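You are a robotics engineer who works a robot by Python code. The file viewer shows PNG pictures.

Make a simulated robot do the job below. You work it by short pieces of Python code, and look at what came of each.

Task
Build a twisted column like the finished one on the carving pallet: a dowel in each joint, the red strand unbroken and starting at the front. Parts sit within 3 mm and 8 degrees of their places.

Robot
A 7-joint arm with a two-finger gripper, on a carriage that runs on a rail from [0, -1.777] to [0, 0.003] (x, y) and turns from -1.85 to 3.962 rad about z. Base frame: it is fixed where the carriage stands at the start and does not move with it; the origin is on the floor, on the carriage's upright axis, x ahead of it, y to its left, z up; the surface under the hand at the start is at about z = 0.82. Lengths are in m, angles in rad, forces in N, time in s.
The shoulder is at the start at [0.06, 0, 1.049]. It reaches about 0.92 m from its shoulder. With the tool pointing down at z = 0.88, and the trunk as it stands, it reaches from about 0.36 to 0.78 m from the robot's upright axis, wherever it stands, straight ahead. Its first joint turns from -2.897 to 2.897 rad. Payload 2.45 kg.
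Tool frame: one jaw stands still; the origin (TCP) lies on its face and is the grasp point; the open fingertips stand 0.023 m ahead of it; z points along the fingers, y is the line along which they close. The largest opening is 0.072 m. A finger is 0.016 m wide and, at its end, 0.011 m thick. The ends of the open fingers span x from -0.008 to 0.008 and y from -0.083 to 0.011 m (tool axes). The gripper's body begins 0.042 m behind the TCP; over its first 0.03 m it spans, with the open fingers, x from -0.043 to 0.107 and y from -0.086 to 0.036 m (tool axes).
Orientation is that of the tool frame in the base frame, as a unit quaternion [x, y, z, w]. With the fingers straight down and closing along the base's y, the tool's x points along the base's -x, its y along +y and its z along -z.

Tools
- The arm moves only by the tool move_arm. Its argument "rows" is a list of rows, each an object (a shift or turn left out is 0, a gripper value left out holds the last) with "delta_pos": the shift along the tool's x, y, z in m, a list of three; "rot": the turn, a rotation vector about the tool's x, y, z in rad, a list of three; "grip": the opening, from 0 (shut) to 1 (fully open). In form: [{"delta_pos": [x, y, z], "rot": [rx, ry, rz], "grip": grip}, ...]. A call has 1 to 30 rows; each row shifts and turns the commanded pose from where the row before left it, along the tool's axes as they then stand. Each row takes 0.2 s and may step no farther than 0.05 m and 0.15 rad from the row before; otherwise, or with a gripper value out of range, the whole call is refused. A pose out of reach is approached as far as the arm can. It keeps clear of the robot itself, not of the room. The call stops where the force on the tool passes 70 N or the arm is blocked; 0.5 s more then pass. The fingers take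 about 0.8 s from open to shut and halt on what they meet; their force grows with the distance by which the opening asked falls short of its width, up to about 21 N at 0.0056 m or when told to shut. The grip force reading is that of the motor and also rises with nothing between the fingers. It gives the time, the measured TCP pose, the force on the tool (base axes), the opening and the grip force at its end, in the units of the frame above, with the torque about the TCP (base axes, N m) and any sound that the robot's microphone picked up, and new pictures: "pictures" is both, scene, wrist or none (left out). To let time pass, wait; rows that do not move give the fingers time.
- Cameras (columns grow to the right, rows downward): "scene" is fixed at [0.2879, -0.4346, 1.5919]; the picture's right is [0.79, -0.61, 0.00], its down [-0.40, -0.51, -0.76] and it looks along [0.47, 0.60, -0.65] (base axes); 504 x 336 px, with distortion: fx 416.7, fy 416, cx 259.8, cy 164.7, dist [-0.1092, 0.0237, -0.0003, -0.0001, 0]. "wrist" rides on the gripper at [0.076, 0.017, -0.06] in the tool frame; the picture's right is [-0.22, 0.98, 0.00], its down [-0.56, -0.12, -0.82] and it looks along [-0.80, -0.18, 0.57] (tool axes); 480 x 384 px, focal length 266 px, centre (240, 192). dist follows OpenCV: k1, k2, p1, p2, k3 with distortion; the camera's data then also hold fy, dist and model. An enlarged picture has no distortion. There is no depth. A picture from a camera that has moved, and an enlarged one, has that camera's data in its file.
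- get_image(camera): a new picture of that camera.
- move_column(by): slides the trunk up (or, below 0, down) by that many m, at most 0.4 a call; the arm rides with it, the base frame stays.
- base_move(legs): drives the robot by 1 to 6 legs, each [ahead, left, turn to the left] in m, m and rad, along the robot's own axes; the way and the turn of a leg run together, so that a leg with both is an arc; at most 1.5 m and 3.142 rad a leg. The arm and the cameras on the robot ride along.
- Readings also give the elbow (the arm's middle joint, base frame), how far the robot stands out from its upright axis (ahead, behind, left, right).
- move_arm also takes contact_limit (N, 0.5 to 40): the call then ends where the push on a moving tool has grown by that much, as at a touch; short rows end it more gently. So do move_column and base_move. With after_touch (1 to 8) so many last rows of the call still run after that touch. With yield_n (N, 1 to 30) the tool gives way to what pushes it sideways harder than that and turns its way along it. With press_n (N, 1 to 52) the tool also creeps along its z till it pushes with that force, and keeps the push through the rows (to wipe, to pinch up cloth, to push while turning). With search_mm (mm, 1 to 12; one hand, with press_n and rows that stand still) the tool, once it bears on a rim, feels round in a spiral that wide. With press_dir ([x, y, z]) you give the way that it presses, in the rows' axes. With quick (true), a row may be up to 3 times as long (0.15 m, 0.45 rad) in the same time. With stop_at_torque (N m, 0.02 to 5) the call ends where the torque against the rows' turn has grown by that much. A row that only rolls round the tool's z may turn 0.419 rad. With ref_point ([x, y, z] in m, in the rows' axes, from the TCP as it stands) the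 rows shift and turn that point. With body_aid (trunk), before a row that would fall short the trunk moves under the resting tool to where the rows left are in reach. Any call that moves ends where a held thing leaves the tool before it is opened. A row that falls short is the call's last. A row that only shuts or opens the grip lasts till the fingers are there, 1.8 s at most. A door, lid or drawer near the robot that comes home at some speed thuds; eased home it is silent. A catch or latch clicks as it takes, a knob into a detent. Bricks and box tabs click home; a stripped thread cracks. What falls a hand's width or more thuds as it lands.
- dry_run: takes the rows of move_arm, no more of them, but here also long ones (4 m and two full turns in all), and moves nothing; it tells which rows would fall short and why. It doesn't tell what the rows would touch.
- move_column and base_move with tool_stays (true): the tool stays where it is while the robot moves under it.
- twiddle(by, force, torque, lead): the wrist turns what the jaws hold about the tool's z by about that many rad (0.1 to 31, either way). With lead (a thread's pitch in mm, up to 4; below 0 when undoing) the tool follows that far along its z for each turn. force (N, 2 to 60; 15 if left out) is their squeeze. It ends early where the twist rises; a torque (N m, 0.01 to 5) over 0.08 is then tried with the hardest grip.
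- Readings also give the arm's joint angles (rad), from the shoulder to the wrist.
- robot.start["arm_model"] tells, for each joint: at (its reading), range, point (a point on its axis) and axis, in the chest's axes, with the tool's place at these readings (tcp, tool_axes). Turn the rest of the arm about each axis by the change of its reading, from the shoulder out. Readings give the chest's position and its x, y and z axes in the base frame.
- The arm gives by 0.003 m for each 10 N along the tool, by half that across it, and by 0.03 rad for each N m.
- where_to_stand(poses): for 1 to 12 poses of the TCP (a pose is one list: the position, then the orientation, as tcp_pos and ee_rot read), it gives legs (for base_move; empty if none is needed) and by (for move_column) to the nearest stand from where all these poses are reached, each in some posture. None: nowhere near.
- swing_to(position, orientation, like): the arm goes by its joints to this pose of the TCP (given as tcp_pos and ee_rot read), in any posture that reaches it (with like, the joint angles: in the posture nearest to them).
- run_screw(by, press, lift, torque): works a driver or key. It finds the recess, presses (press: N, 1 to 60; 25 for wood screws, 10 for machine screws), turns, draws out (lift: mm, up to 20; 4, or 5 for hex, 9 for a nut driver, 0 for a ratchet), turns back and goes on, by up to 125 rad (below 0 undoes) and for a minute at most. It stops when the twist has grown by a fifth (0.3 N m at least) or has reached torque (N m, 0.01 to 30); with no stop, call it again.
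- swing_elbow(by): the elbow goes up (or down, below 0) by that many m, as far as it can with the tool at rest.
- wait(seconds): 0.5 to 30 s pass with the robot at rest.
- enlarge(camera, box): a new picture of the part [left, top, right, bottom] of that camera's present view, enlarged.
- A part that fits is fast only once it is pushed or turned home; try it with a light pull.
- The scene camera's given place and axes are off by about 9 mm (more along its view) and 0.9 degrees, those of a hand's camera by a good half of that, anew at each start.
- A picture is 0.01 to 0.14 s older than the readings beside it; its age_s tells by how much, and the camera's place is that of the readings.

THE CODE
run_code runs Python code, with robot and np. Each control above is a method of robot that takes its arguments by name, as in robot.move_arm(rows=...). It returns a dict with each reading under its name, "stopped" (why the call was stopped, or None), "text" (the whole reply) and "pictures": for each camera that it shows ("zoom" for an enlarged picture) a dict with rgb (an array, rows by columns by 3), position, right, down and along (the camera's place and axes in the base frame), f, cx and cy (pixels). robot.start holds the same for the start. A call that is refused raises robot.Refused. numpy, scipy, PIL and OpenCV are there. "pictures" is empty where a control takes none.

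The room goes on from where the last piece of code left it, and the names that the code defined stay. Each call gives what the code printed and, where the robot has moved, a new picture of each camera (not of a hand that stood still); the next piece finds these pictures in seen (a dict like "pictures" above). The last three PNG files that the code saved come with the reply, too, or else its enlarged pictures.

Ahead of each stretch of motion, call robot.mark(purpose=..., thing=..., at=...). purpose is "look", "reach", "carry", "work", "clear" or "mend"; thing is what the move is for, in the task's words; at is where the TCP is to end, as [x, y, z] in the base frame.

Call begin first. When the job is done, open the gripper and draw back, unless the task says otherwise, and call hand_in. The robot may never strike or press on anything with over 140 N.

Request:
begin()

```text
The code runs in /workdir/runs/start0.
t: 0.0
tcp_pos: [0.4247, 0.1698, 1.1154]
ee_rot: [0.0, 1.0, 0.0, 0.0]
wrist_force: [1.0, -0.7, -0.8]
wrist_torque: [0.01, 0.01, 0.03]
width: 0.072
grip_force: 0.1
joint angles: [-0.407, 0.18, 0.033, 1.97, -0.325, 1.162, 0.124]
elbow: [0.1608, 0.0424, 1.4415]
trunk travel left (down, up): [-0.532, 0.058]
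robot x, y, heading: [-0.004, -0.0033, -0.003]
stands out: [0.481, 0.228, 0.237, 1.987]
chest position: [-0.0003, -0.0005, 1.0483]
chest axes: [[1.0, 0.0, 0.0], [0.0, 1.0, 0.0], [0.0, 0.0, 1.0]]
at 0 s; pictures: scene, wrist
```

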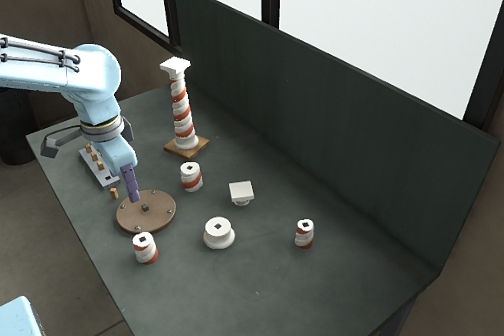

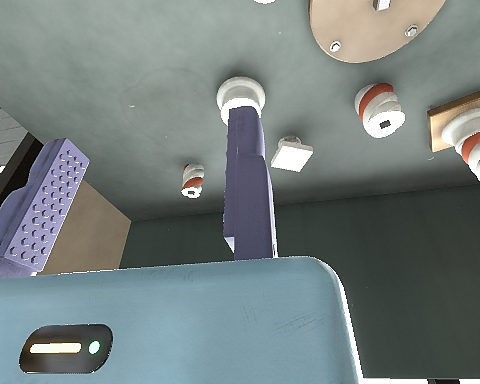

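```python
from PIL import Image
import cv2, json
print(robot.start.keys())
print(robot.start['arm_model'])
for k,v in robot.start['pictures'].items():
    print(k,{a:b for a,b in v.items() if a!='rgb'})
def save(p,name): Image.fromarray(np.asarray(p['rgb']).astype(np.uint8)).save(name)
def zoom(cam,box,name=None):
    r=robot.enlarge(camera=cam,box=box)
    p=r['pictures']['zoom']
    if name: save(p,name)
    return p
z1=zoom('scene',[120,45,240,165],'a.png')
z2=zoom('scene',[70,135,190,245],'b.png')
z3=zoom('scene',[160,150,330,270],'c.png')
print({a:b for a,b in z1.items() if a!='rgb'},z1['rgb'].shape)
```

```text
dict_keys(['stopped', 'text', 't', 'tcp_pos', 'ee_rot', 'wrist_force', 'wrist_torque', 'width', 'grip_force', 'joint angles', 'elbow', 'trunk travel left (down, up)', 'robot x, y, heading', 'stands out', 'chest position', 'chest axes', 'pictures', 'arm_model'])
{'at': [-0.40649, 0.17942, 0.03229, 1.97083, -0.32446, 1.16326, 0.12427], 'range': [[-2.86234, 2.86234], [-1.46608, 2.05949], [-2.56563, 2.56563], [0.03491, 2.56563], [-2.86234, 2.86234], [-2.86234, 2.86234], [-3.00197, 3.00197]], 'point': [[0.06, 0.0, -0.1684], [0.06, 0.0, 0.0], [0.08, 0.0086, 0.1198], [0.1606, 0.0447, 0.3925], [0.2581, 0.0905, 0.3678], [0.4248, 0.1694, 0.2471], [0.4248, 0.1694, 0.1771]], 'axis': [[0.0, 0.0, -1.0], [-0.3954, 0.9185, 0.0], [0.1639, 0.0706, 0.984], [-0.4244, 0.9055, 0.0058], [0.7564, 0.358, -0.5474], [-0.1073, 0.8593, -0.5001], [0.0, 0.0001, -1.0]], 'slides': [False, False, False, False, False, False, False], 'tcp': [0.4248, 0.1695, 0.0655], 'tool_axes': [[-1.0, 0.0, 0.0], [0.0, 1.0, 0.0001], [0.0, 0.0001, -1.0]]}
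scene {'position': array([ 0.2879, -0.4346,  1.5919]), 'right': array([ 0.7888, -0.6146,  0.    ]), 'down': array([-0.3977, -0.5104, -0.7624]), 'along': array([ 0.4686,  0.6014, -0.6471]), 'f': 416.7, 'cx': 259.8, 'cy': 164.7, 'fy': 416.0, 'dist': array([-1.092e-01,  2.370e-02, -3.000e-04, -1.000e-04,  0.000e+00]), 'model': 'radial', 'age_s': 0.028}
wrist {'position': array([0.3479, 0.1887, 1.1743]), 'right': array([0.2164, 0.9763, 0.0018]), 'down': array([ 0.5606, -0.1258,  0.8184]), 'along': array([ 0.7993, -0.176 , -0.5746]), 'f': 265.7, 'cx': 240.0, 'cy': 192.0, 'age_s': 0.038}
{'position': array([ 0.2879, -0.4346,  1.5919]), 'right': array([ 0.7888, -0.6146,  0.    ]), 'down': array([-0.3977, -0.5104, -0.7624]), 'along': array([ 0.4686,  0.6014, -0.6471]), 'f': 1125.6, 'cx': 471.4, 'cy': 330.7, 'age_s': 0.028} (332, 504, 3)
at 0 s; pictures: a.png, b.png, c.png
```

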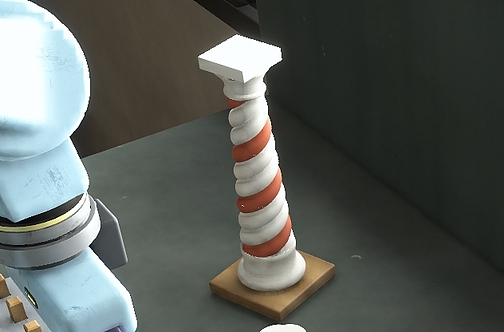

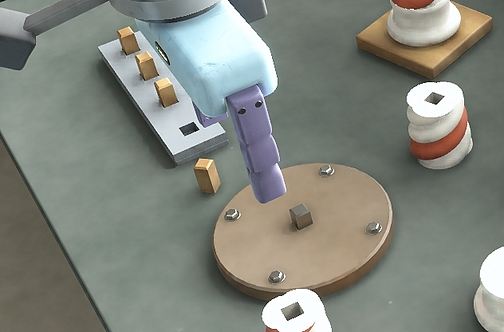

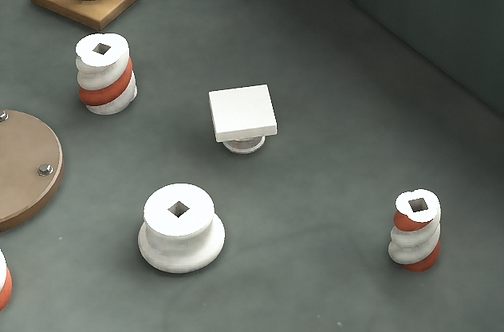

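```python
def zc(cam,cx,cy,w=84):
    h=w*(336/504 if cam=='scene' else 384/480)
    return zoom(cam,[cx-w/2,cy-h/2,cx+w/2,cy+h/2])
Z={}
for n,(cx,cy) in dict(top=(176,78),mid=(181,112),bot=(186,140),A=(191,177),B=(146,248),C=(304,234),base=(219,233),cap=(241,193),plate=(146,211),rack=(98,166),dow=(114,192)).items():
    Z[n]=zc('scene',cx,cy)
def mont(ims,name,cols=2,s=1):
    ims=[np.asarray(i).astype(np.uint8) for i in ims]
    h=max(i.shape[0] for i in ims);w=max(i.shape[1] for i in ims)
    rows=(len(ims)+cols-1)//cols
    M=np.zeros((rows*h,cols*w,3),np.uint8)
    for k,i in enumerate(ims):
        M[(k//cols)*h:(k//cols)*h+i.shape[0],(k%cols)*w:(k%cols)*w+i.shape[1]]=i
    if s!=1: M=cv2.resize(M,None,fx=s,fy=s,interpolation=cv2.INTER_CUBIC)
    Image.fromarray(M).save(name)
mont([Z[k]['rgb'] for k in ['top','mid','bot','cap']],'a.png')
mont([Z[k]['rgb'] for k in ['A','B','C','base']],'b.png')
mont([Z[k]['rgb'] for k in ['plate','rack','dow']],'c.png')
for k in Z: print(k,Z[k]['f'],Z[k]['cx'],Z[k]['cy'],Z[k]['rgb'].shape)
```

```text
top 2384.8 738.4 669.5 (332, 504, 3)
mid 2421.7 714.7 475.7 (332, 504, 3)
bot 2440.5 687.8 312.0 (332, 504, 3)
A 2440.5 657.8 92.9 (332, 504, 3)
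B 2363.2 908.9 -315.8 (332, 504, 3)
C 2417.9 -7.4 -240.2 (332, 504, 3)
base 2421.7 491.4 -235.0 (332, 504, 3)
cap 2452.0 363.0 -1.7 (332, 504, 3)
plate 2406.8 918.7 -106.6 (332, 504, 3)
rack 2373.3 1192.4 158.0 (332, 504, 3)
dow 2387.5 1102.4 5.0 (332, 504, 3)
at 0 s; pictures: a.png, b.png, c.png
```

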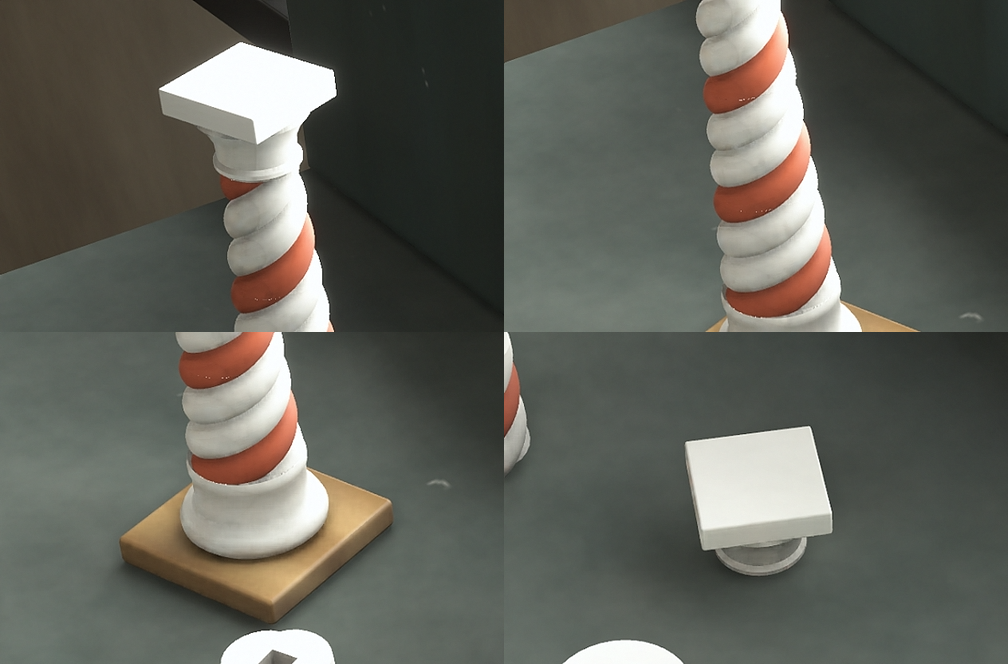

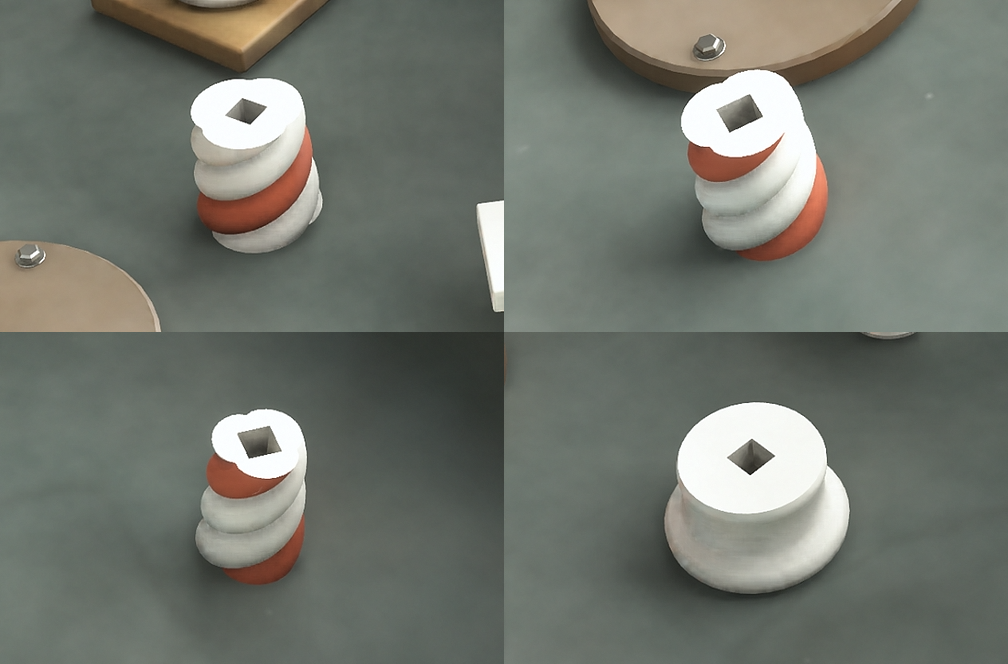

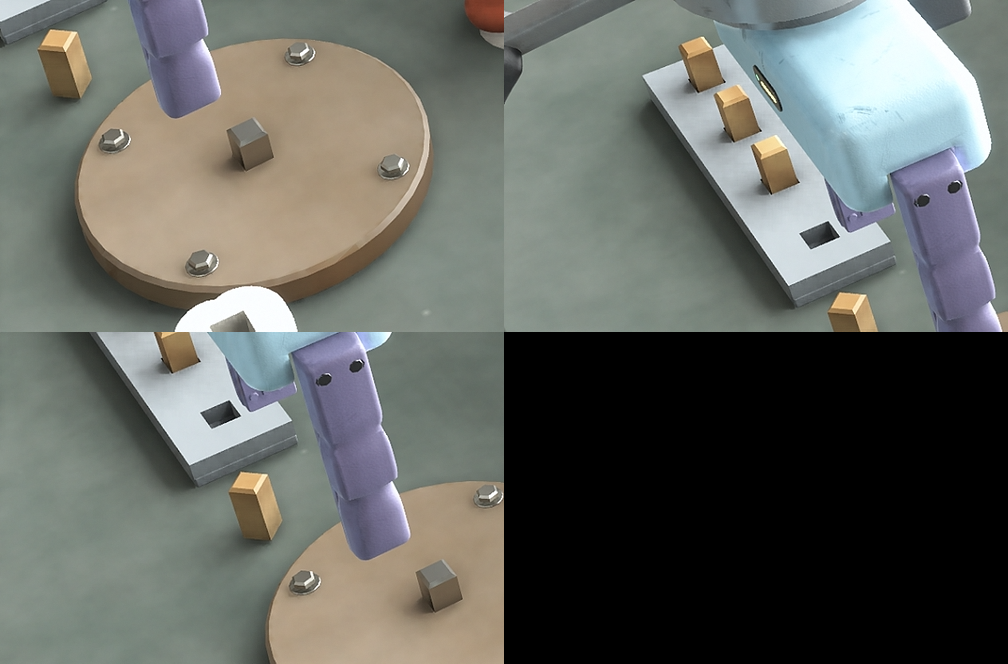

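```python
W={}
for n,(cx,cy) in dict(A=(380,110),C=(193,181),cap=(291,154),base=(241,100),pin=(382,32),col=(440,125)).items():
    W[n]=zc('wrist',cx,cy,80)
mont([W[k]['rgb'] for k in ['A','C','cap','base']],'a.png')
mont([W[k]['rgb'] for k in ['pin','col']],'b.png')
for k in W: print(k,W[k]['f'],W[k]['cx'],W[k]['cy'],W[k]['rgb'].shape)
def ray(p,u,v):
    if 'dist' in p:
        K=np.array([[p['f'],0,p['cx']],[0,p['fy'],p['cy']],[0,0,1]])
        x,y=cv2.undistortPoints(np.array([[[u,v]]],float),K,np.array(p['dist']))[0,0]
    else: x,y=(u-p['cx'])/p['f'],(v-p['cy'])/p['f']
    d=x*np.array(p['right'])+y*np.array(p['down'])+np.array(p['along'])
    return np.array(p['position']),d/np.linalg.norm(d)
def onz(p,u,v,z):
    o,d=ray(p,u,v); return o+d*(z-o[2])/d[2]
def proj(p,X):
    X=np.asarray(X,float)-np.array(p['position'])
    z=X@np.array(p['along'])
    return np.stack([p['cx']+p['f']*(X@np.array(p['right']))/z,p['cy']+p['f']*(X@np.array(p['down']))/z],-1)
def tri(rays):
    A=np.zeros((3,3));b=np.zeros(3)
    for o,d in rays:
        M=np.eye(3)-np.outer(d,d);A+=M;b+=M@o
    X=np.linalg.solve(A,b)
    return X,[np.linalg.norm(np.cross(X-o,d)) for o,d in rays]
np.set_printoptions(precision=4,suppress=True)
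S0=robot.start['pictures']['scene'];W0=robot.start['pictures']['wrist']
for n,(u,v) in dict(A=(193,185),B=(148,257),C=(304,242),base=(219,238),cap=(241,200),plate=(146,213),dow=(115,197),pal=(186,147),rack=(108,184)).items(): print(n,onz(S0,u,v,0.82))
```

```text
A 1594.3 -600.0 684.0 (384, 480, 3)
C 1594.3 522.0 258.0 (384, 480, 3)
cap 1594.3 -66.0 420.0 (384, 480, 3)
base 1594.3 234.0 744.0 (384, 480, 3)
pin 1594.3 -612.0 1152.0 (384, 480, 3)
col 1594.3 -960.0 594.0 (384, 480, 3)
A [0.6514 0.3269 0.82  ]
B [0.4432 0.1819 0.82  ]
C [ 0.7556 -0.0039  0.82  ]
base [0.6044 0.1295 0.82  ]
cap [0.7208 0.2006 0.82  ]
plate [0.5022 0.3106 0.82  ]
dow [0.4618 0.4144 0.82  ]
pal [0.7217 0.4854 0.82  ]
rack [0.4667 0.4746 0.82  ]
at 0 s; pictures: a.png, b.png
```

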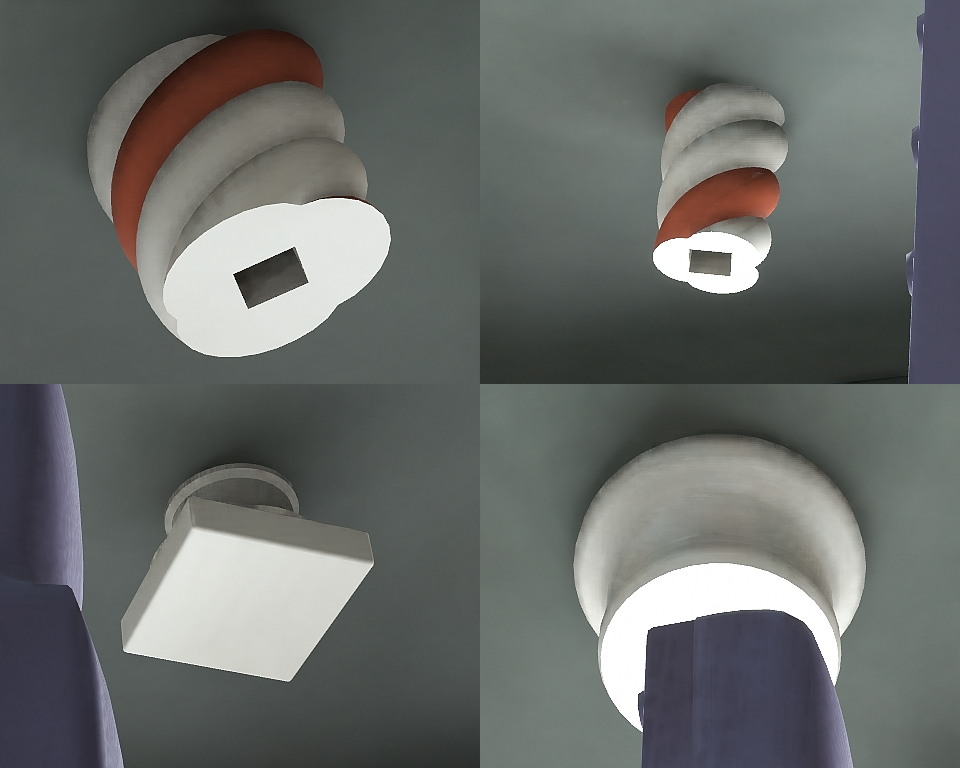

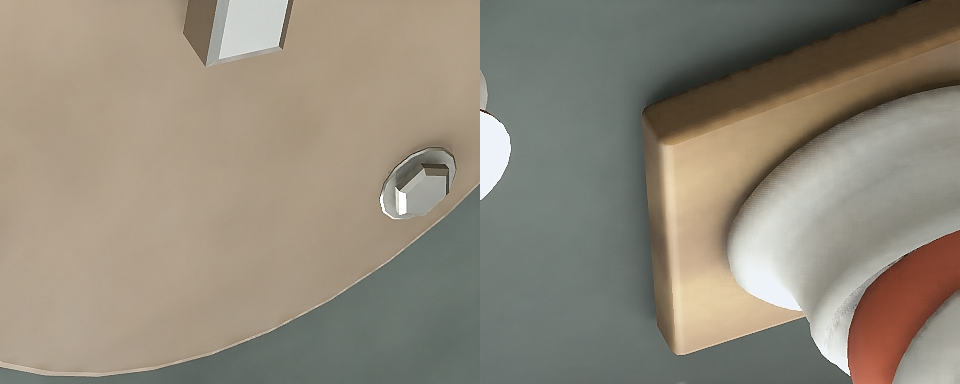

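```python
from scipy.ndimage import map_coordinates, gaussian_filter
from scipy.spatial.transform import Rotation as Rot
from scipy.optimize import least_squares
def edgepts(p,a,b,w=4,n=None,trim=0.18,sig=0.8):
    img=gaussian_filter(np.asarray(p['rgb']).astype(float),(sig,sig,0))
    a=np.array(a,float);b=np.array(b,float);L=np.linalg.norm(b-a);t=(b-a)/L;nn=np.array([-t[1],t[0]])
    n=n or int(max(6,min(40,L*0.6)))
    out=[]
    ss=np.arange(-w,w+0.01,0.25)
    for s in np.linspace(trim,1-trim,n):
        c=a+(b-a)*s
        P=c+ss[:,None]*nn
        if P[:,0].min()<1 or P[:,1].min()<1 or P[:,0].max()>img.shape[1]-2 or P[:,1].max()>img.shape[0]-2: continue
        v=np.stack([map_coordinates(img[...,k],[P[:,1],P[:,0]],order=1) for k in range(3)],1)
        g=np.linalg.norm(v[4:]-v[:-4],axis=1); sm=ss[2:-2]
        i=np.argmax(g); m=(np.abs(sm-sm[i])<=1.25); wt=np.maximum(g[m]-0.5*g[i],0)
        out.append(c+nn*(sm[m]@wt)/wt.sum())
    return np.array(out)
def fitline(P):
    for _ in range(3):
        c=P.mean(0);u,s,vt=np.linalg.svd(P-c);n=vt[1];r=(P-c)@n
        keep=np.abs(r)<max(0.35,2*r.std())
        if keep.sum()>=3: P=P[keep]
    return np.array([n[0],n[1],-n@c])
def fitpoly(p,C,w=3,it=2):
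    C=np.array(C,float)
    for _ in range(it):
        Ls=[fitline(edgepts(p,C[i],C[(i+1)%len(C)],w)) for i in range(len(C))]
        C=np.array([(lambda x:x[:2]/x[2])(np.cross(Ls[i-1],Ls[i])) for i in range(len(C))]); w=max(2,w*0.6)
    return C
def crop(p,polys=(),pts=(),box=None,size=480):
    img=np.asarray(p['rgb']).astype(np.uint8)
    if box is None:
        A=np.vstack([np.array(c) for c in polys]+[np.array(c) for c in pts]);c=(A.max(0)+A.min(0))/2;r=(A.max(0)-A.min(0)).max()*0.75+8
        box=[c[0]-r,c[1]-r,c[0]+r,c[1]+r]
    s=size/(box[2]-box[0])
    M=np.array([[s,0,-s*box[0]],[0,s,-s*box[1]]])
    o=cv2.warpAffine(img,M,(size,int(s*(box[3]-box[1]))),flags=cv2.INTER_CUBIC)
    for C in polys:
        Q=(np.array(C)-box[:2])*s
        cv2.polylines(o,[np.round(Q*16).astype(np.int32)],True,(0,255,0),1,cv2.LINE_AA,4)
    for C in pts:
        for i,q in enumerate((np.array(C)-box[:2])*s):
            cv2.circle(o,tuple(int(x) for x in np.round(q*16)),24,(0,0,255),-1,cv2.LINE_AA,4)
    return o
Q={}
Q['sA']=fitpoly(Z['A'],[(243,98),(267,106),(249,125),(225,117)])
Q['sB']=fitpoly(Z['B'],[(245,93),(260,116),(226,132),(211,109)])
Q['sC']=fitpoly(Z['C'],[(272,93),(281,118),(248,126),(237,101)])
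Q['sbase']=fitpoly(Z['base'],[(248,107),(271,124),(246,143),(223,126)])
Q['scap']=fitpoly(Z['cap'],[(305,95),(328,181),(198,198),(184,109)])
Q['wA']=fitpoly(W['A'],[(295,247),(308,282),(248,309),(233,274)])
Q['wC']=fitpoly(W['C'],[(211,250),(252,254),(251,276),(209,271)])
Q['wcap']=fitpoly(W['cap'],[(192,142),(373,180),(290,298),(123,267)])
mont([crop((Z if k[0]=='s' else W)[k[1:]],[Q[k]],size=330) for k in Q],'a.png',4)
for k in Q: print(k,Q[k].round(1).tolist())
mont([crop(Z['plate'],box=[210,105,290,185]),crop(W['pin'],box=[170,-10,310,130]),crop(Z['dow'],box=[210,130,300,220]),crop(Z['rack'],box=[160,25,350,265])],'b.png')
```

```text
sA [[241.8, 97.5], [267.3, 106.4], [249.6, 124.2], [224.2, 115.1]]
sB [[245.4, 93.6], [259.0, 116.1], [225.2, 132.2], [211.6, 108.9]]
sC [[269.5, 93.2], [281.3, 118.9], [248.6, 126.1], [236.1, 100.7]]
sbase [[247.5, 106.0], [271.0, 123.5], [245.7, 143.0], [222.1, 125.2]]
scap [[306.0, 93.2], [327.7, 181.0], [197.5, 198.0], [180.9, 109.4]]
wA [[294.4, 246.2], [308.2, 282.2], [247.6, 308.6], [232.6, 273.8]]
wC [[208.4, 248.6], [250.8, 252.7], [250.4, 275.7], [209.8, 271.9]]
wcap [[192.4, 142.1], [374.2, 178.9], [289.4, 297.6], [122.1, 267.4]]
at 0 s; pictures: a.png, b.png
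```

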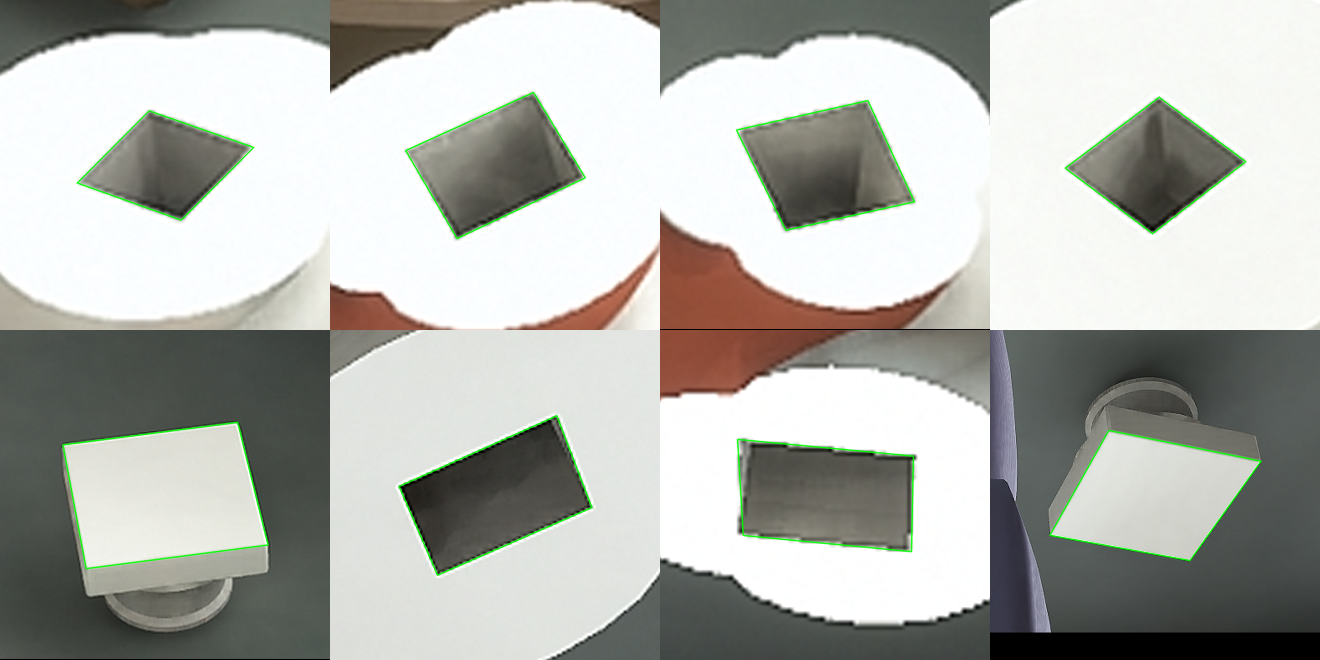

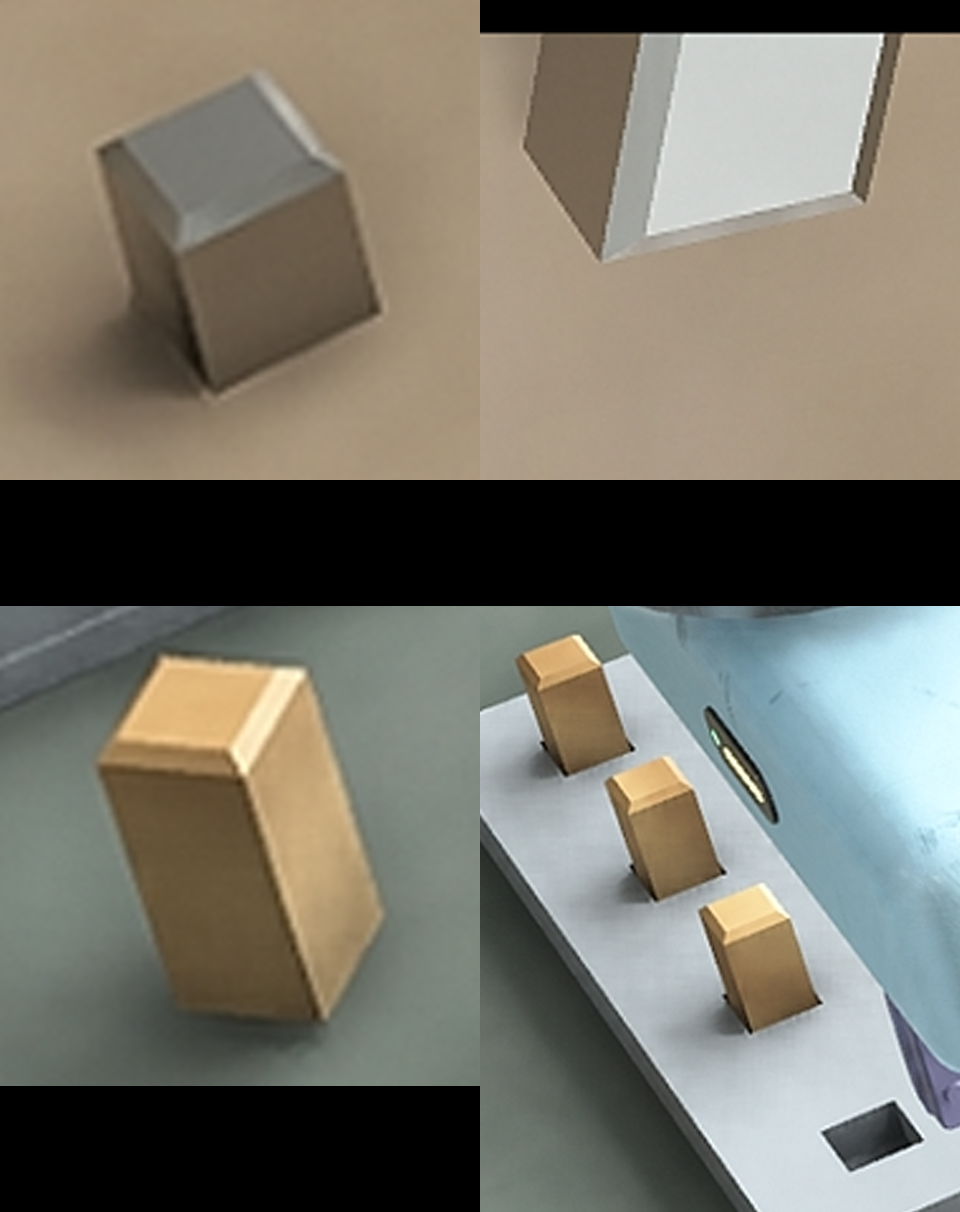

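```python
CAL={'s':np.zeros(6),'w':np.zeros(6)}
def kind(p): return 's' if np.linalg.norm(np.array(p['position'])-S0['position'])<1e-3 else 'w'
def cam(p,cal=None):
    c=(cal or CAL)[kind(p)]
    R=np.stack([p['right'],p['down'],p['along']],1)
    u,_,vt=np.linalg.svd(R);R=u@vt
    R2=R@Rot.from_rotvec(c[3:]).as_matrix()
    q={k:v for k,v in p.items()}
    q['position']=np.array(p['position'])+R@c[:3];q['right'],q['down'],q['along']=R2.T
    return q
def sq(x,y,z,yaw,s):
    a=yaw+np.pi/4+np.arange(4)*np.pi/2
    return np.stack([x+s/2**.5*np.cos(a),y+s/2**.5*np.sin(a),np.full(4,z)],1)
def sq_from(p,C,z):
    P=np.array([onz(cam(p),u,v,z) for u,v in C]);c=P.mean(0);d=P-c
    a=np.angle(np.sum(np.exp(4j*(np.arctan2(d[:,1],d[:,0])-np.pi/4))))/4
    return np.array([c[0],c[1],z,a,np.linalg.norm(d,axis=1).mean()*2**.5])
def fm(v): return 'x %.4f y %.4f z %.4f yaw %.1f side %.2f'%(v[0],v[1],v[2],np.degrees(v[3]),v[4]*1e3) if len(v)==5 else str(np.round(v,4))
for n in ['A','C','cap']:
    X,e=tri([ray(Z[n],*Q['s'+n].mean(0)),ray(W[n],*Q['w'+n].mean(0))]);print(n,X,e)
    print('  ',fm(sq_from(Z[n],Q['s'+n],X[2])));print('  ',fm(sq_from(W[n],Q['w'+n],X[2])))
print('bolt',tri([ray(Z['plate'],299,50),ray(W['pin'],428,190)]))
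print('pallet',tri([ray(Z['bot'],273,270),ray(W['col'],185,146)]))
print('B',fm(sq_from(Z['B'],Q['sB'],0.88)))
print('base',fm(sq_from(Z['base'],Q['sbase'],0.86)))
W['bolt']=zc('wrist',335,47,80)
W['B']=zc('wrist',264,32,80)
W['f']=zc('wrist',245,150,130);W['m']=zc('wrist',66,190,130)
mont([W[k]['rgb'] for k in ['bolt','B','f','m']],'a.png')
```

```text
A [0.6564 0.3441 0.8652] [np.float64(0.0019014747197397212), np.float64(0.001901474719739669)]
   x 0.6581 y 0.3464 z 0.8652 yaw 24.9 side 13.94
   x 0.6541 y 0.3425 z 0.8652 yaw 24.7 side 14.17
C [0.7576 0.0002 0.8707] [np.float64(0.004043048896964485), np.float64(0.00404304889696424)]
   x 0.7620 y 0.0033 z 0.8707 yaw -22.2 side 13.83
   x 0.7515 y 0.0003 z 0.8707 yaw -21.4 side 13.61
cap [0.7241 0.2044 0.8484] [np.float64(0.0030768105057253545), np.float64(0.0030768105057251936)]
   x 0.7276 y 0.2080 z 0.8484 yaw -27.4 side 56.60
   x 0.7211 y 0.2028 z 0.8484 yaw -27.7 side 56.88
bolt (array([0.5513, 0.369 , 0.8189]), [np.float64(0.002615344096536981), np.float64(0.0026153440965368696)])
pallet (array([0.7057, 0.4404, 0.8147]), [np.float64(0.0007950787359547306), np.float64(0.0007950787359546698)])
B x 0.4435 y 0.1855 z 0.8800 yaw -3.7 side 13.61
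base x 0.6055 y 0.1313 z 0.8600 yaw 9.6 side 13.69
at 0 s; pictures: a.png
```

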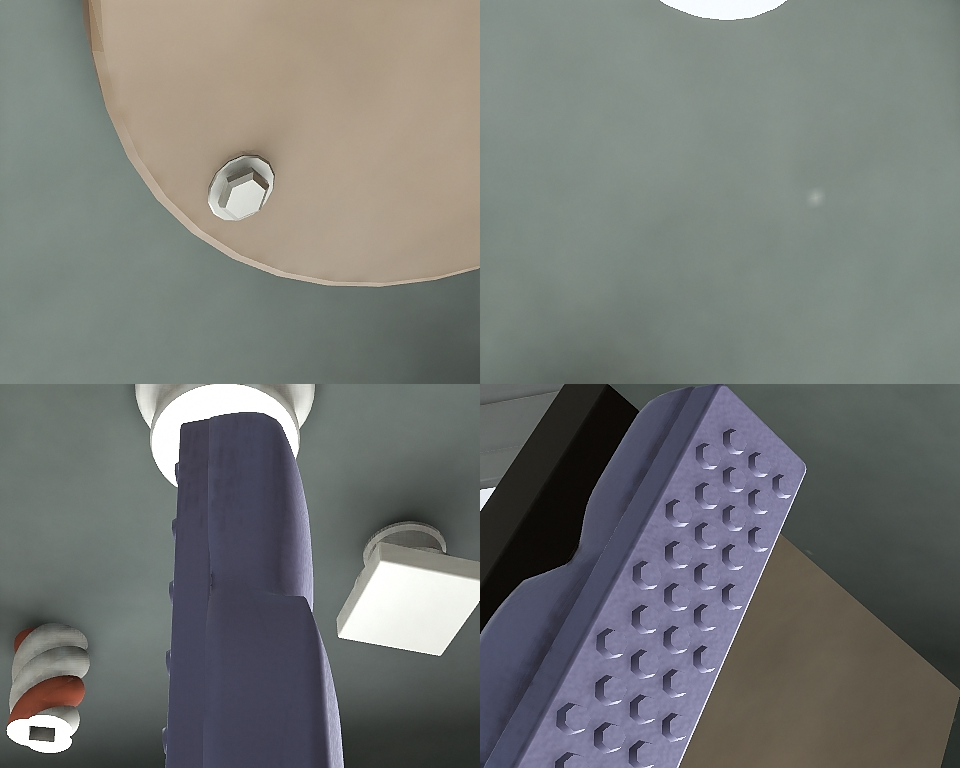

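```python
st=robot.start
def pose(r): return np.array(r['tcp_pos'],float),Rot.from_quat(r['ee_rot']).as_matrix()
P0,R0=pose(st)
def t2b(X,r): p,R=pose(r); return np.asarray(X)@R.T+p
def b2t(X,r): p,R=pose(r); return (np.asarray(X)-p)@R
print(st['tcp_pos'],st['ee_rot'],W0['position'].tolist(), b2t(W0['position'],st), R0.T@np.stack([W0['right'],W0['down'],W0['along']],1))
def padpoly(y): return np.array([[0.008,y,-0.02],[0.008,y,0.023],[-0.008,y,0.023],[-0.008,y,-0.02]])
ims=[]
for k in ['f','m']:
    ims.append(crop(W[k],[proj(cam(W[k]),t2b(padpoly(y),st)) for y in (0,-0.072)],box=[0,0,480,384],size=640))
ims.append(crop(Z['dow'],[proj(cam(Z['dow']),t2b(padpoly(y),st)) for y in (0,-0.072,-0.083)],box=[150,0,470,256],size=640))
mont(ims,'a.png')
```

```text
[0.4247, 0.1698, 1.1154] [0.0, 1.0, 0.0, 0.0] [0.3479, 0.1887, 1.1743] [ 0.0768  0.0189 -0.0589] [[-0.2164 -0.5606 -0.7993]
 [ 0.9763 -0.1258 -0.176 ]
 [-0.0018 -0.8184  0.5746]]
at 0 s; pictures: a.png
```

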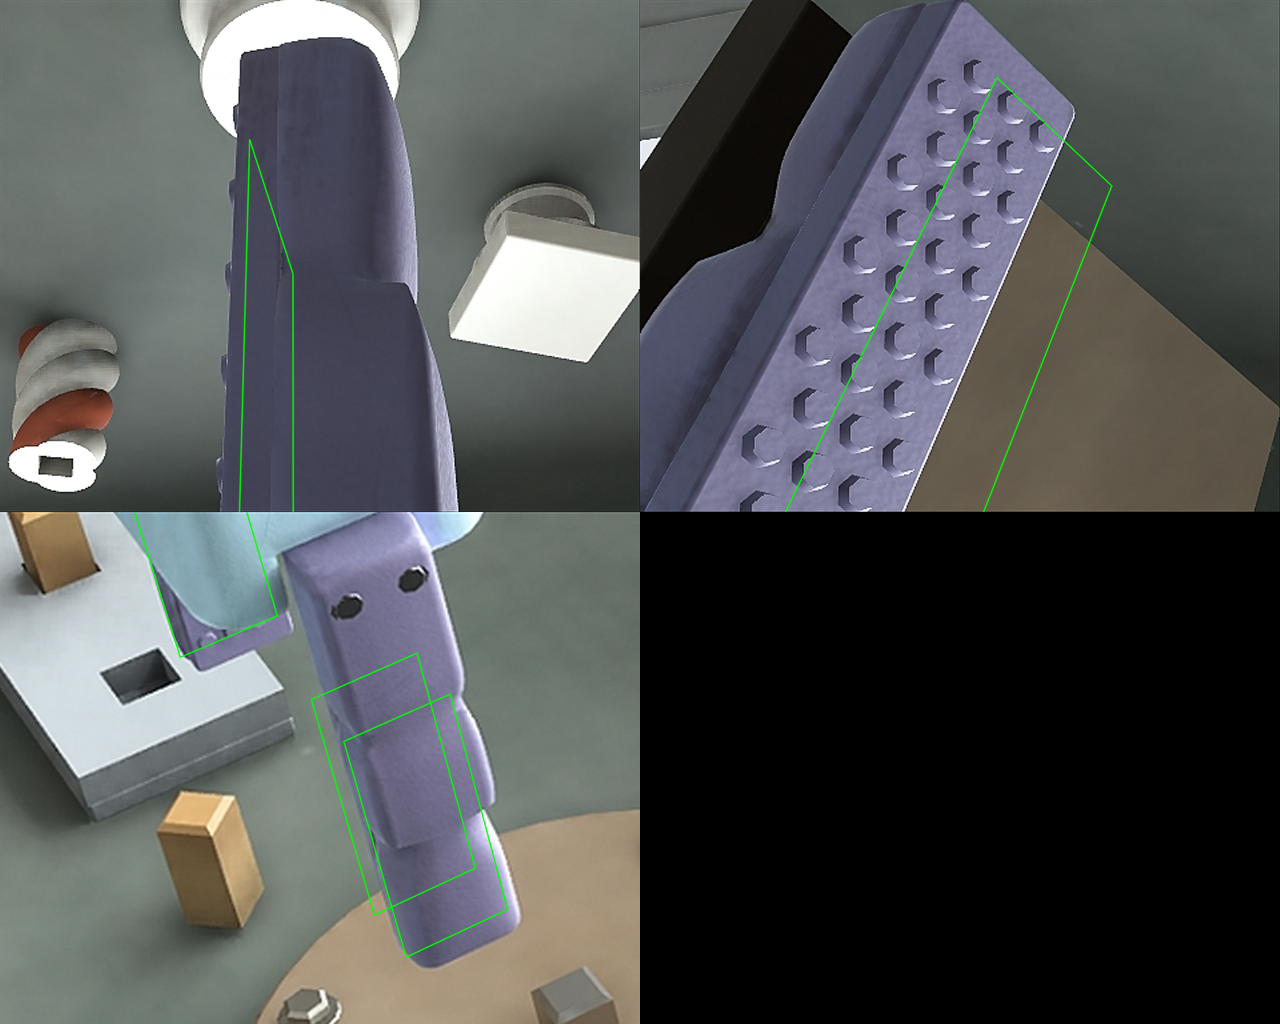

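```python
W['f2']=zc('wrist',245,125,80);W['m2']=zc('wrist',68,160,80)
pf=W['f2'];pm=W['m2']
def conv(p,q,uv): o,d=ray(p,*uv); return proj(q,o+d*0.1)
def inter(a,b): x=np.cross(a,b); return x[:2]/x[2]
def L(p,a,b,w=4): return fitline(edgepts(p,a,b,w))
c0=conv(W['f'],pf,(181,40)); cf=inter(L(pf,c0,conv(W['f'],pf,(179.5,76))),L(pf,c0,conv(W['f'],pf,(208,35))))
a=conv(W['m'],pm,(243,-1));b=conv(W['m'],pm,(328,82))
Lt=L(pm,a,b);cm1=inter(Lt,L(pm,a,conv(W['m'],pm,(160,140))));cm2=inter(Lt,L(pm,b,conv(W['m'],pm,(285,182))))
print(cf,cm1,cm2)
mont([crop(pf,pts=[[cf]],box=[0,0,480,384],size=640),crop(pm,pts=[[cm1,cm2]],box=[0,0,480,384],size=640),
      crop(Z['plate'],box=[275,30,325,80],size=300),crop(Z['plate'],box=[368,142,418,192],size=300)],'a.png')
```

```text
[142.5559  93.7862] [233.9209  58.7837] [371.0901 193.6894]
at 0 s; pictures: a.png
```

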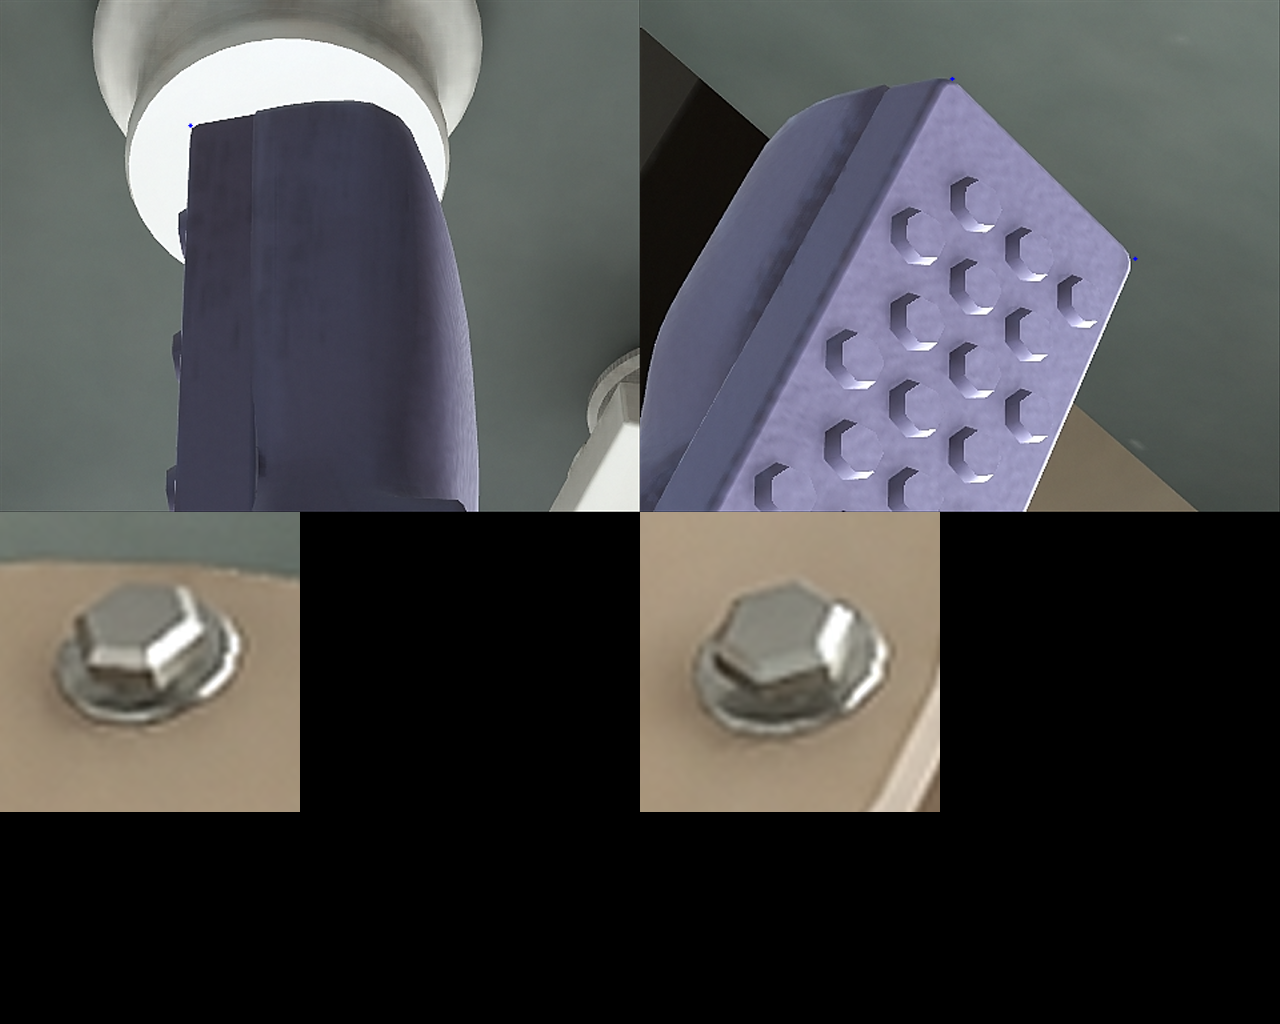

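```python
OBJ={};OBS=[];KNOWN=[]
def lite(p): return {k:v for k,v in p.items() if k!='rgb'}
def add_sq(name,p,C,z=None,sig=0.7):
    C=np.array(C,float)
    if name not in OBJ: OBJ[name]=sq_from(p,C,z)
    pr=proj(cam(p),sq(*OBJ[name]));pr=pr-pr.mean(0)+C.mean(0)
    best=min([np.roll(c,k,0) for c in (C,C[::-1]) for k in range(4)],key=lambda c:np.sum((c-pr)**2))
    OBS.append((name,lite(p),best,sig))
def add_pt(name,p,uv,z=None,sig=1.0):
    if name not in OBJ: OBJ[name]=onz(cam(p),*uv,z)
    OBS.append((name,lite(p),np.array([uv],float),sig))
EXTRA=[]
def solve(verbose=True):
    names=list(OBJ);idx=np.cumsum([15]+[len(OBJ[n]) for n in names])
    views=sorted({tuple(np.round(o[1]['position'],4)) for o in OBS if kind(o[1])=='w'})
    x0=np.concatenate([CAL['s'],CAL['w'],CAL.get('f',np.zeros(3))]+[OBJ[n] for n in names]+[np.zeros(6*len(views))])
    def res(x,det=False):
        ob={n:x[idx[i]:idx[i+1]] for i,n in enumerate(names)};V=x[idx[-1]:].reshape(-1,6)
        r=[x[:3]/np.array([.005,.005,.009]),x[3:6]/np.radians(.55),x[6:9]/np.array([.003,.003,.005]),x[9:12]/np.radians(.35),x[12:15]/np.array([.0004,.0004,FSIG]),(V/np.array([.0002]*3+[.0008]*3)).ravel()]
        D=[]
        for n,p,C,s in OBS:
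            cal={'s':x[:6],'w':x[6:12]}
            if kind(p)=='w': cal['w']=cal['w']+V[views.index(tuple(np.round(p['position'],4)))]
            X=sq(*ob[n]) if len(ob[n])==5 else ob[n][None]
            e=(proj(cam(p,cal),X)-C);r.append(e.ravel()/s);D.append((n,kind(p),round(float(np.abs(e).max()),1)))
        for p,rd,T,uv,s in KNOWN:
            T=np.array(T);T=T+np.array([np.sign(T[0])*x[12],x[13]*(1 if T[1]>-1e-4 else -1),x[14]])
            e=proj(cam(p,{'s':x[:6],'w':x[6:12]}),t2b(T,rd))-uv;r.append(e/s);D.append(('finger',kind(p),e.round(1).tolist()))
        for f in EXTRA: r.append(np.atleast_1d(f(ob)))
        if det: return D,V
        return np.concatenate(r)
    so=least_squares(res,x0,x_scale=1e-3,loss='soft_l1',f_scale=2);x=so.x
    sd=np.sqrt(np.diag(np.linalg.inv(so.jac.T@so.jac)))
    CAL['s'],CAL['w'],CAL['f']=x[:6],x[6:12],x[12:15]
    for i,n in enumerate(names): OBJ[n]=x[idx[i]:idx[i+1]]
    if verbose:
        print('cost',so.cost);print('s',x[:6]*1e3,sd[:6]*1e3);print('w',x[6:12]*1e3,sd[6:12]*1e3);print('f',x[12:15]*1e3,sd[12:15]*1e3)
        for i,n in enumerate(names): print(n,fm(OBJ[n]),'sd',(sd[idx[i]:idx[i]+3]*1e3).round(1))
        D,V=res(x,True);print(D);print((V*1e3).round(2))
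FSIG=0.002
for k,z in dict(A=.87,B=.87,C=.87,base=.85,cap=.85).items(): add_sq(k,Z[k],Q['s'+k],z,1.0 if k=='cap' else .7)
for k in ['A','C','cap']: add_sq(k,W[k],Q['w'+k],sig=1.0)
add_pt('b1',Z['plate'],(275+137/6,30+617/6-512/6),.825);add_pt('b1',W['pin'],(427,192))
add_pt('b2',Z['plate'],(368+138/6,142+(622-512)/6),.825);add_pt('b2',W['bolt'],(248,198))
add_pt('pal',Z['bot'],(273,270),.82,2);add_pt('pal',W['col'],(185,146),sig=2)
KNOWN+=[(lite(pf),st,(0.008,0,0.023),cf,3),(lite(pm),st,(0.008,-0.072,0.023),cm1,3),(lite(pm),st,(-0.008,-0.072,0.023),cm2,3),
        (lite(Z['dow']),st,(0.008,0,0.023),np.array([150+199/2,(671-512)/2]),2),(lite(Z['dow']),st,(-0.008,0,0.023),np.array([150+294/2,(631-512)/2]),2)]
EXTRA.append(lambda o:np.array([o['A'][2]-o['B'][2],o['A'][2]-o['C'][2]])/0.002)
EXTRA.append(lambda o:np.array([o['A'][4]-o['B'][4],o['A'][4]-o['C'][4],o['A'][4]-o['base'][4]])/0.0002)
EXTRA.append(lambda o:(o['base'][2]-0.85)/0.01)
solve()
```

```text
cost 6.216274916360346
s [-0.5908 -0.5238  1.8095  0.6477 -3.1401  1.8163] [3.3723 2.8116 7.889  3.6226 4.4297 3.303 ]
w [ 1.0865  4.7641  3.618  -5.3766  0.5904 -5.7318] [0.6635 1.5973 1.5408 3.9139 3.884  2.6425]
f [-0.4407  0.2194  1.2244] [0.1589 0.3671 1.8771]
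A x 0.6494 y 0.3361 z 0.8789 yaw 25.1 side 13.69 sd [3.3 2.5 4.1]
B x 0.4421 y 0.1907 z 0.8789 yaw -3.6 side 13.68 sd [1.1 2.3 4.6]
C x 0.7547 y 0.0022 z 0.8787 yaw -21.6 side 13.64 sd [4.3 2.1 4.1]
base x 0.6067 y 0.1407 z 0.8530 yaw 9.6 side 13.76 sd [4.2 7.3 8.9]
cap x 0.7187 y 0.2019 z 0.8601 yaw -27.3 side 55.59 sd [3.9 1.6 4.2]
b1 [0.5452 0.3569 0.8389] sd [2.4 2.9 4.7]
b2 [0.545  0.2689 0.8394] sd [2.1 1.7 4.2]
pal [0.696  0.4282 0.8317] sd [4.7 4.3 5.5]
[('A', 's', 0.2), ('B', 's', 0.2), ('C', 's', 0.6), ('base', 's', 0.2), ('cap', 's', 0.4), ('A', 'w', 0.2), ('C', 'w', 1.0), ('cap', 'w', 0.3), ('b1', 's', 0.4), ('b1', 'w', 0.2), ('b2', 's', 0.4), ('b2', 'w', 0.2), ('pal', 's', 1.6), ('pal', 'w', 0.7), ('finger', 'w', [-0.5, -0.2]), ('finger', 'w', [-0.6, -0.5]), ('finger', 'w', [1.3, 1.0]), ('finger', 's', [0.8, -0.3]), ('finger', 's', [-1.0, -0.0])]
[[ 0.01  0.   -0.01 -0.05 -0.03 -0.05]]
at 0 s; pictures: none, as the robot has not moved
```

```python
def sample(p,X):
    uv=proj(cam(p),X);img=np.asarray(p['rgb']).astype(np.float32)
    return cv2.remap(img,uv[...,0].astype(np.float32),uv[...,1].astype(np.float32),cv2.INTER_LINEAR)
def rect(p,c,half=0.035,n=420):
    g=np.linspace(-half,half,n);Yy,Xx=np.meshgrid(-g,-g)   # up = +x, left = +y
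    return sample(p,np.stack([c[0]+Xx,c[1]+Yy,np.full_like(Xx,c[2])],-1))
def unwrap(p,c,z0,z1,rf,n=240):
    th=np.radians(np.arange(0,360,1.0));zz=np.linspace(z1,z0,n);T,ZZ=np.meshgrid(th,zz);r=rf(ZZ)
    X=np.stack([c[0]+r*np.cos(T),c[1]+r*np.sin(T),ZZ],-1);o=sample(p,X)
    d=cam(p)['position']-np.array([c[0],c[1],0]);az=np.arctan2(d[1],d[0]);o[np.cos(T-az)<0.05]=0
    return o
mont([rect(Z[k],OBJ[k]) for k in 'ABC']+[rect(W['A'],OBJ['A']),rect(Z['base'],OBJ['base']),rect(W['C'],OBJ['C'])],'a.png',3)
mont([unwrap(Z[k],OBJ[k],0.815,0.885,lambda z:r+(0.879-z)*0.03,210) for k,r in zip('ABC',(.0225,.021,.0175))]+[unwrap(W[k],OBJ[k],0.815,0.885,lambda z:r+(0.879-z)*0.03,210) for k,r in zip('AAC',(.0225,.0225,.0175))],'b.png',3)
Q['sref']=fitpoly(Z['top'],[(241,42),(333,70),(254,121),(160,90)])
print(Q['sref'])
pp=[onz(cam(Z['bot']),u,v,OBJ['pal'][2]) for u,v in [(121,207),(273,270),(392,167)]];print(pp,(pp[0]+pp[2])/2)
for z in (1.07,1.08,1.09): print(fm(sq_from(Z['top'],Q['sref'],z)))
```

```text
[[240.021   41.4945]
 [332.0457  69.5703]
 [256.1978 120.4958]
 [157.4521  88.8139]]
[array([0.6604, 0.5187, 0.8317]), array([0.6953, 0.4271, 0.8317]), array([0.7869, 0.4623, 0.8317])] [0.7237 0.4905 0.8317]
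x 0.7470 y 0.5430 z 1.0700 yaw 21.0 side 59.34
x 0.7382 y 0.5243 z 1.0800 yaw 21.0 side 58.20
x 0.7294 y 0.5056 z 1.0900 yaw 21.0 side 57.06
at 0 s; pictures: a.png, b.png
```

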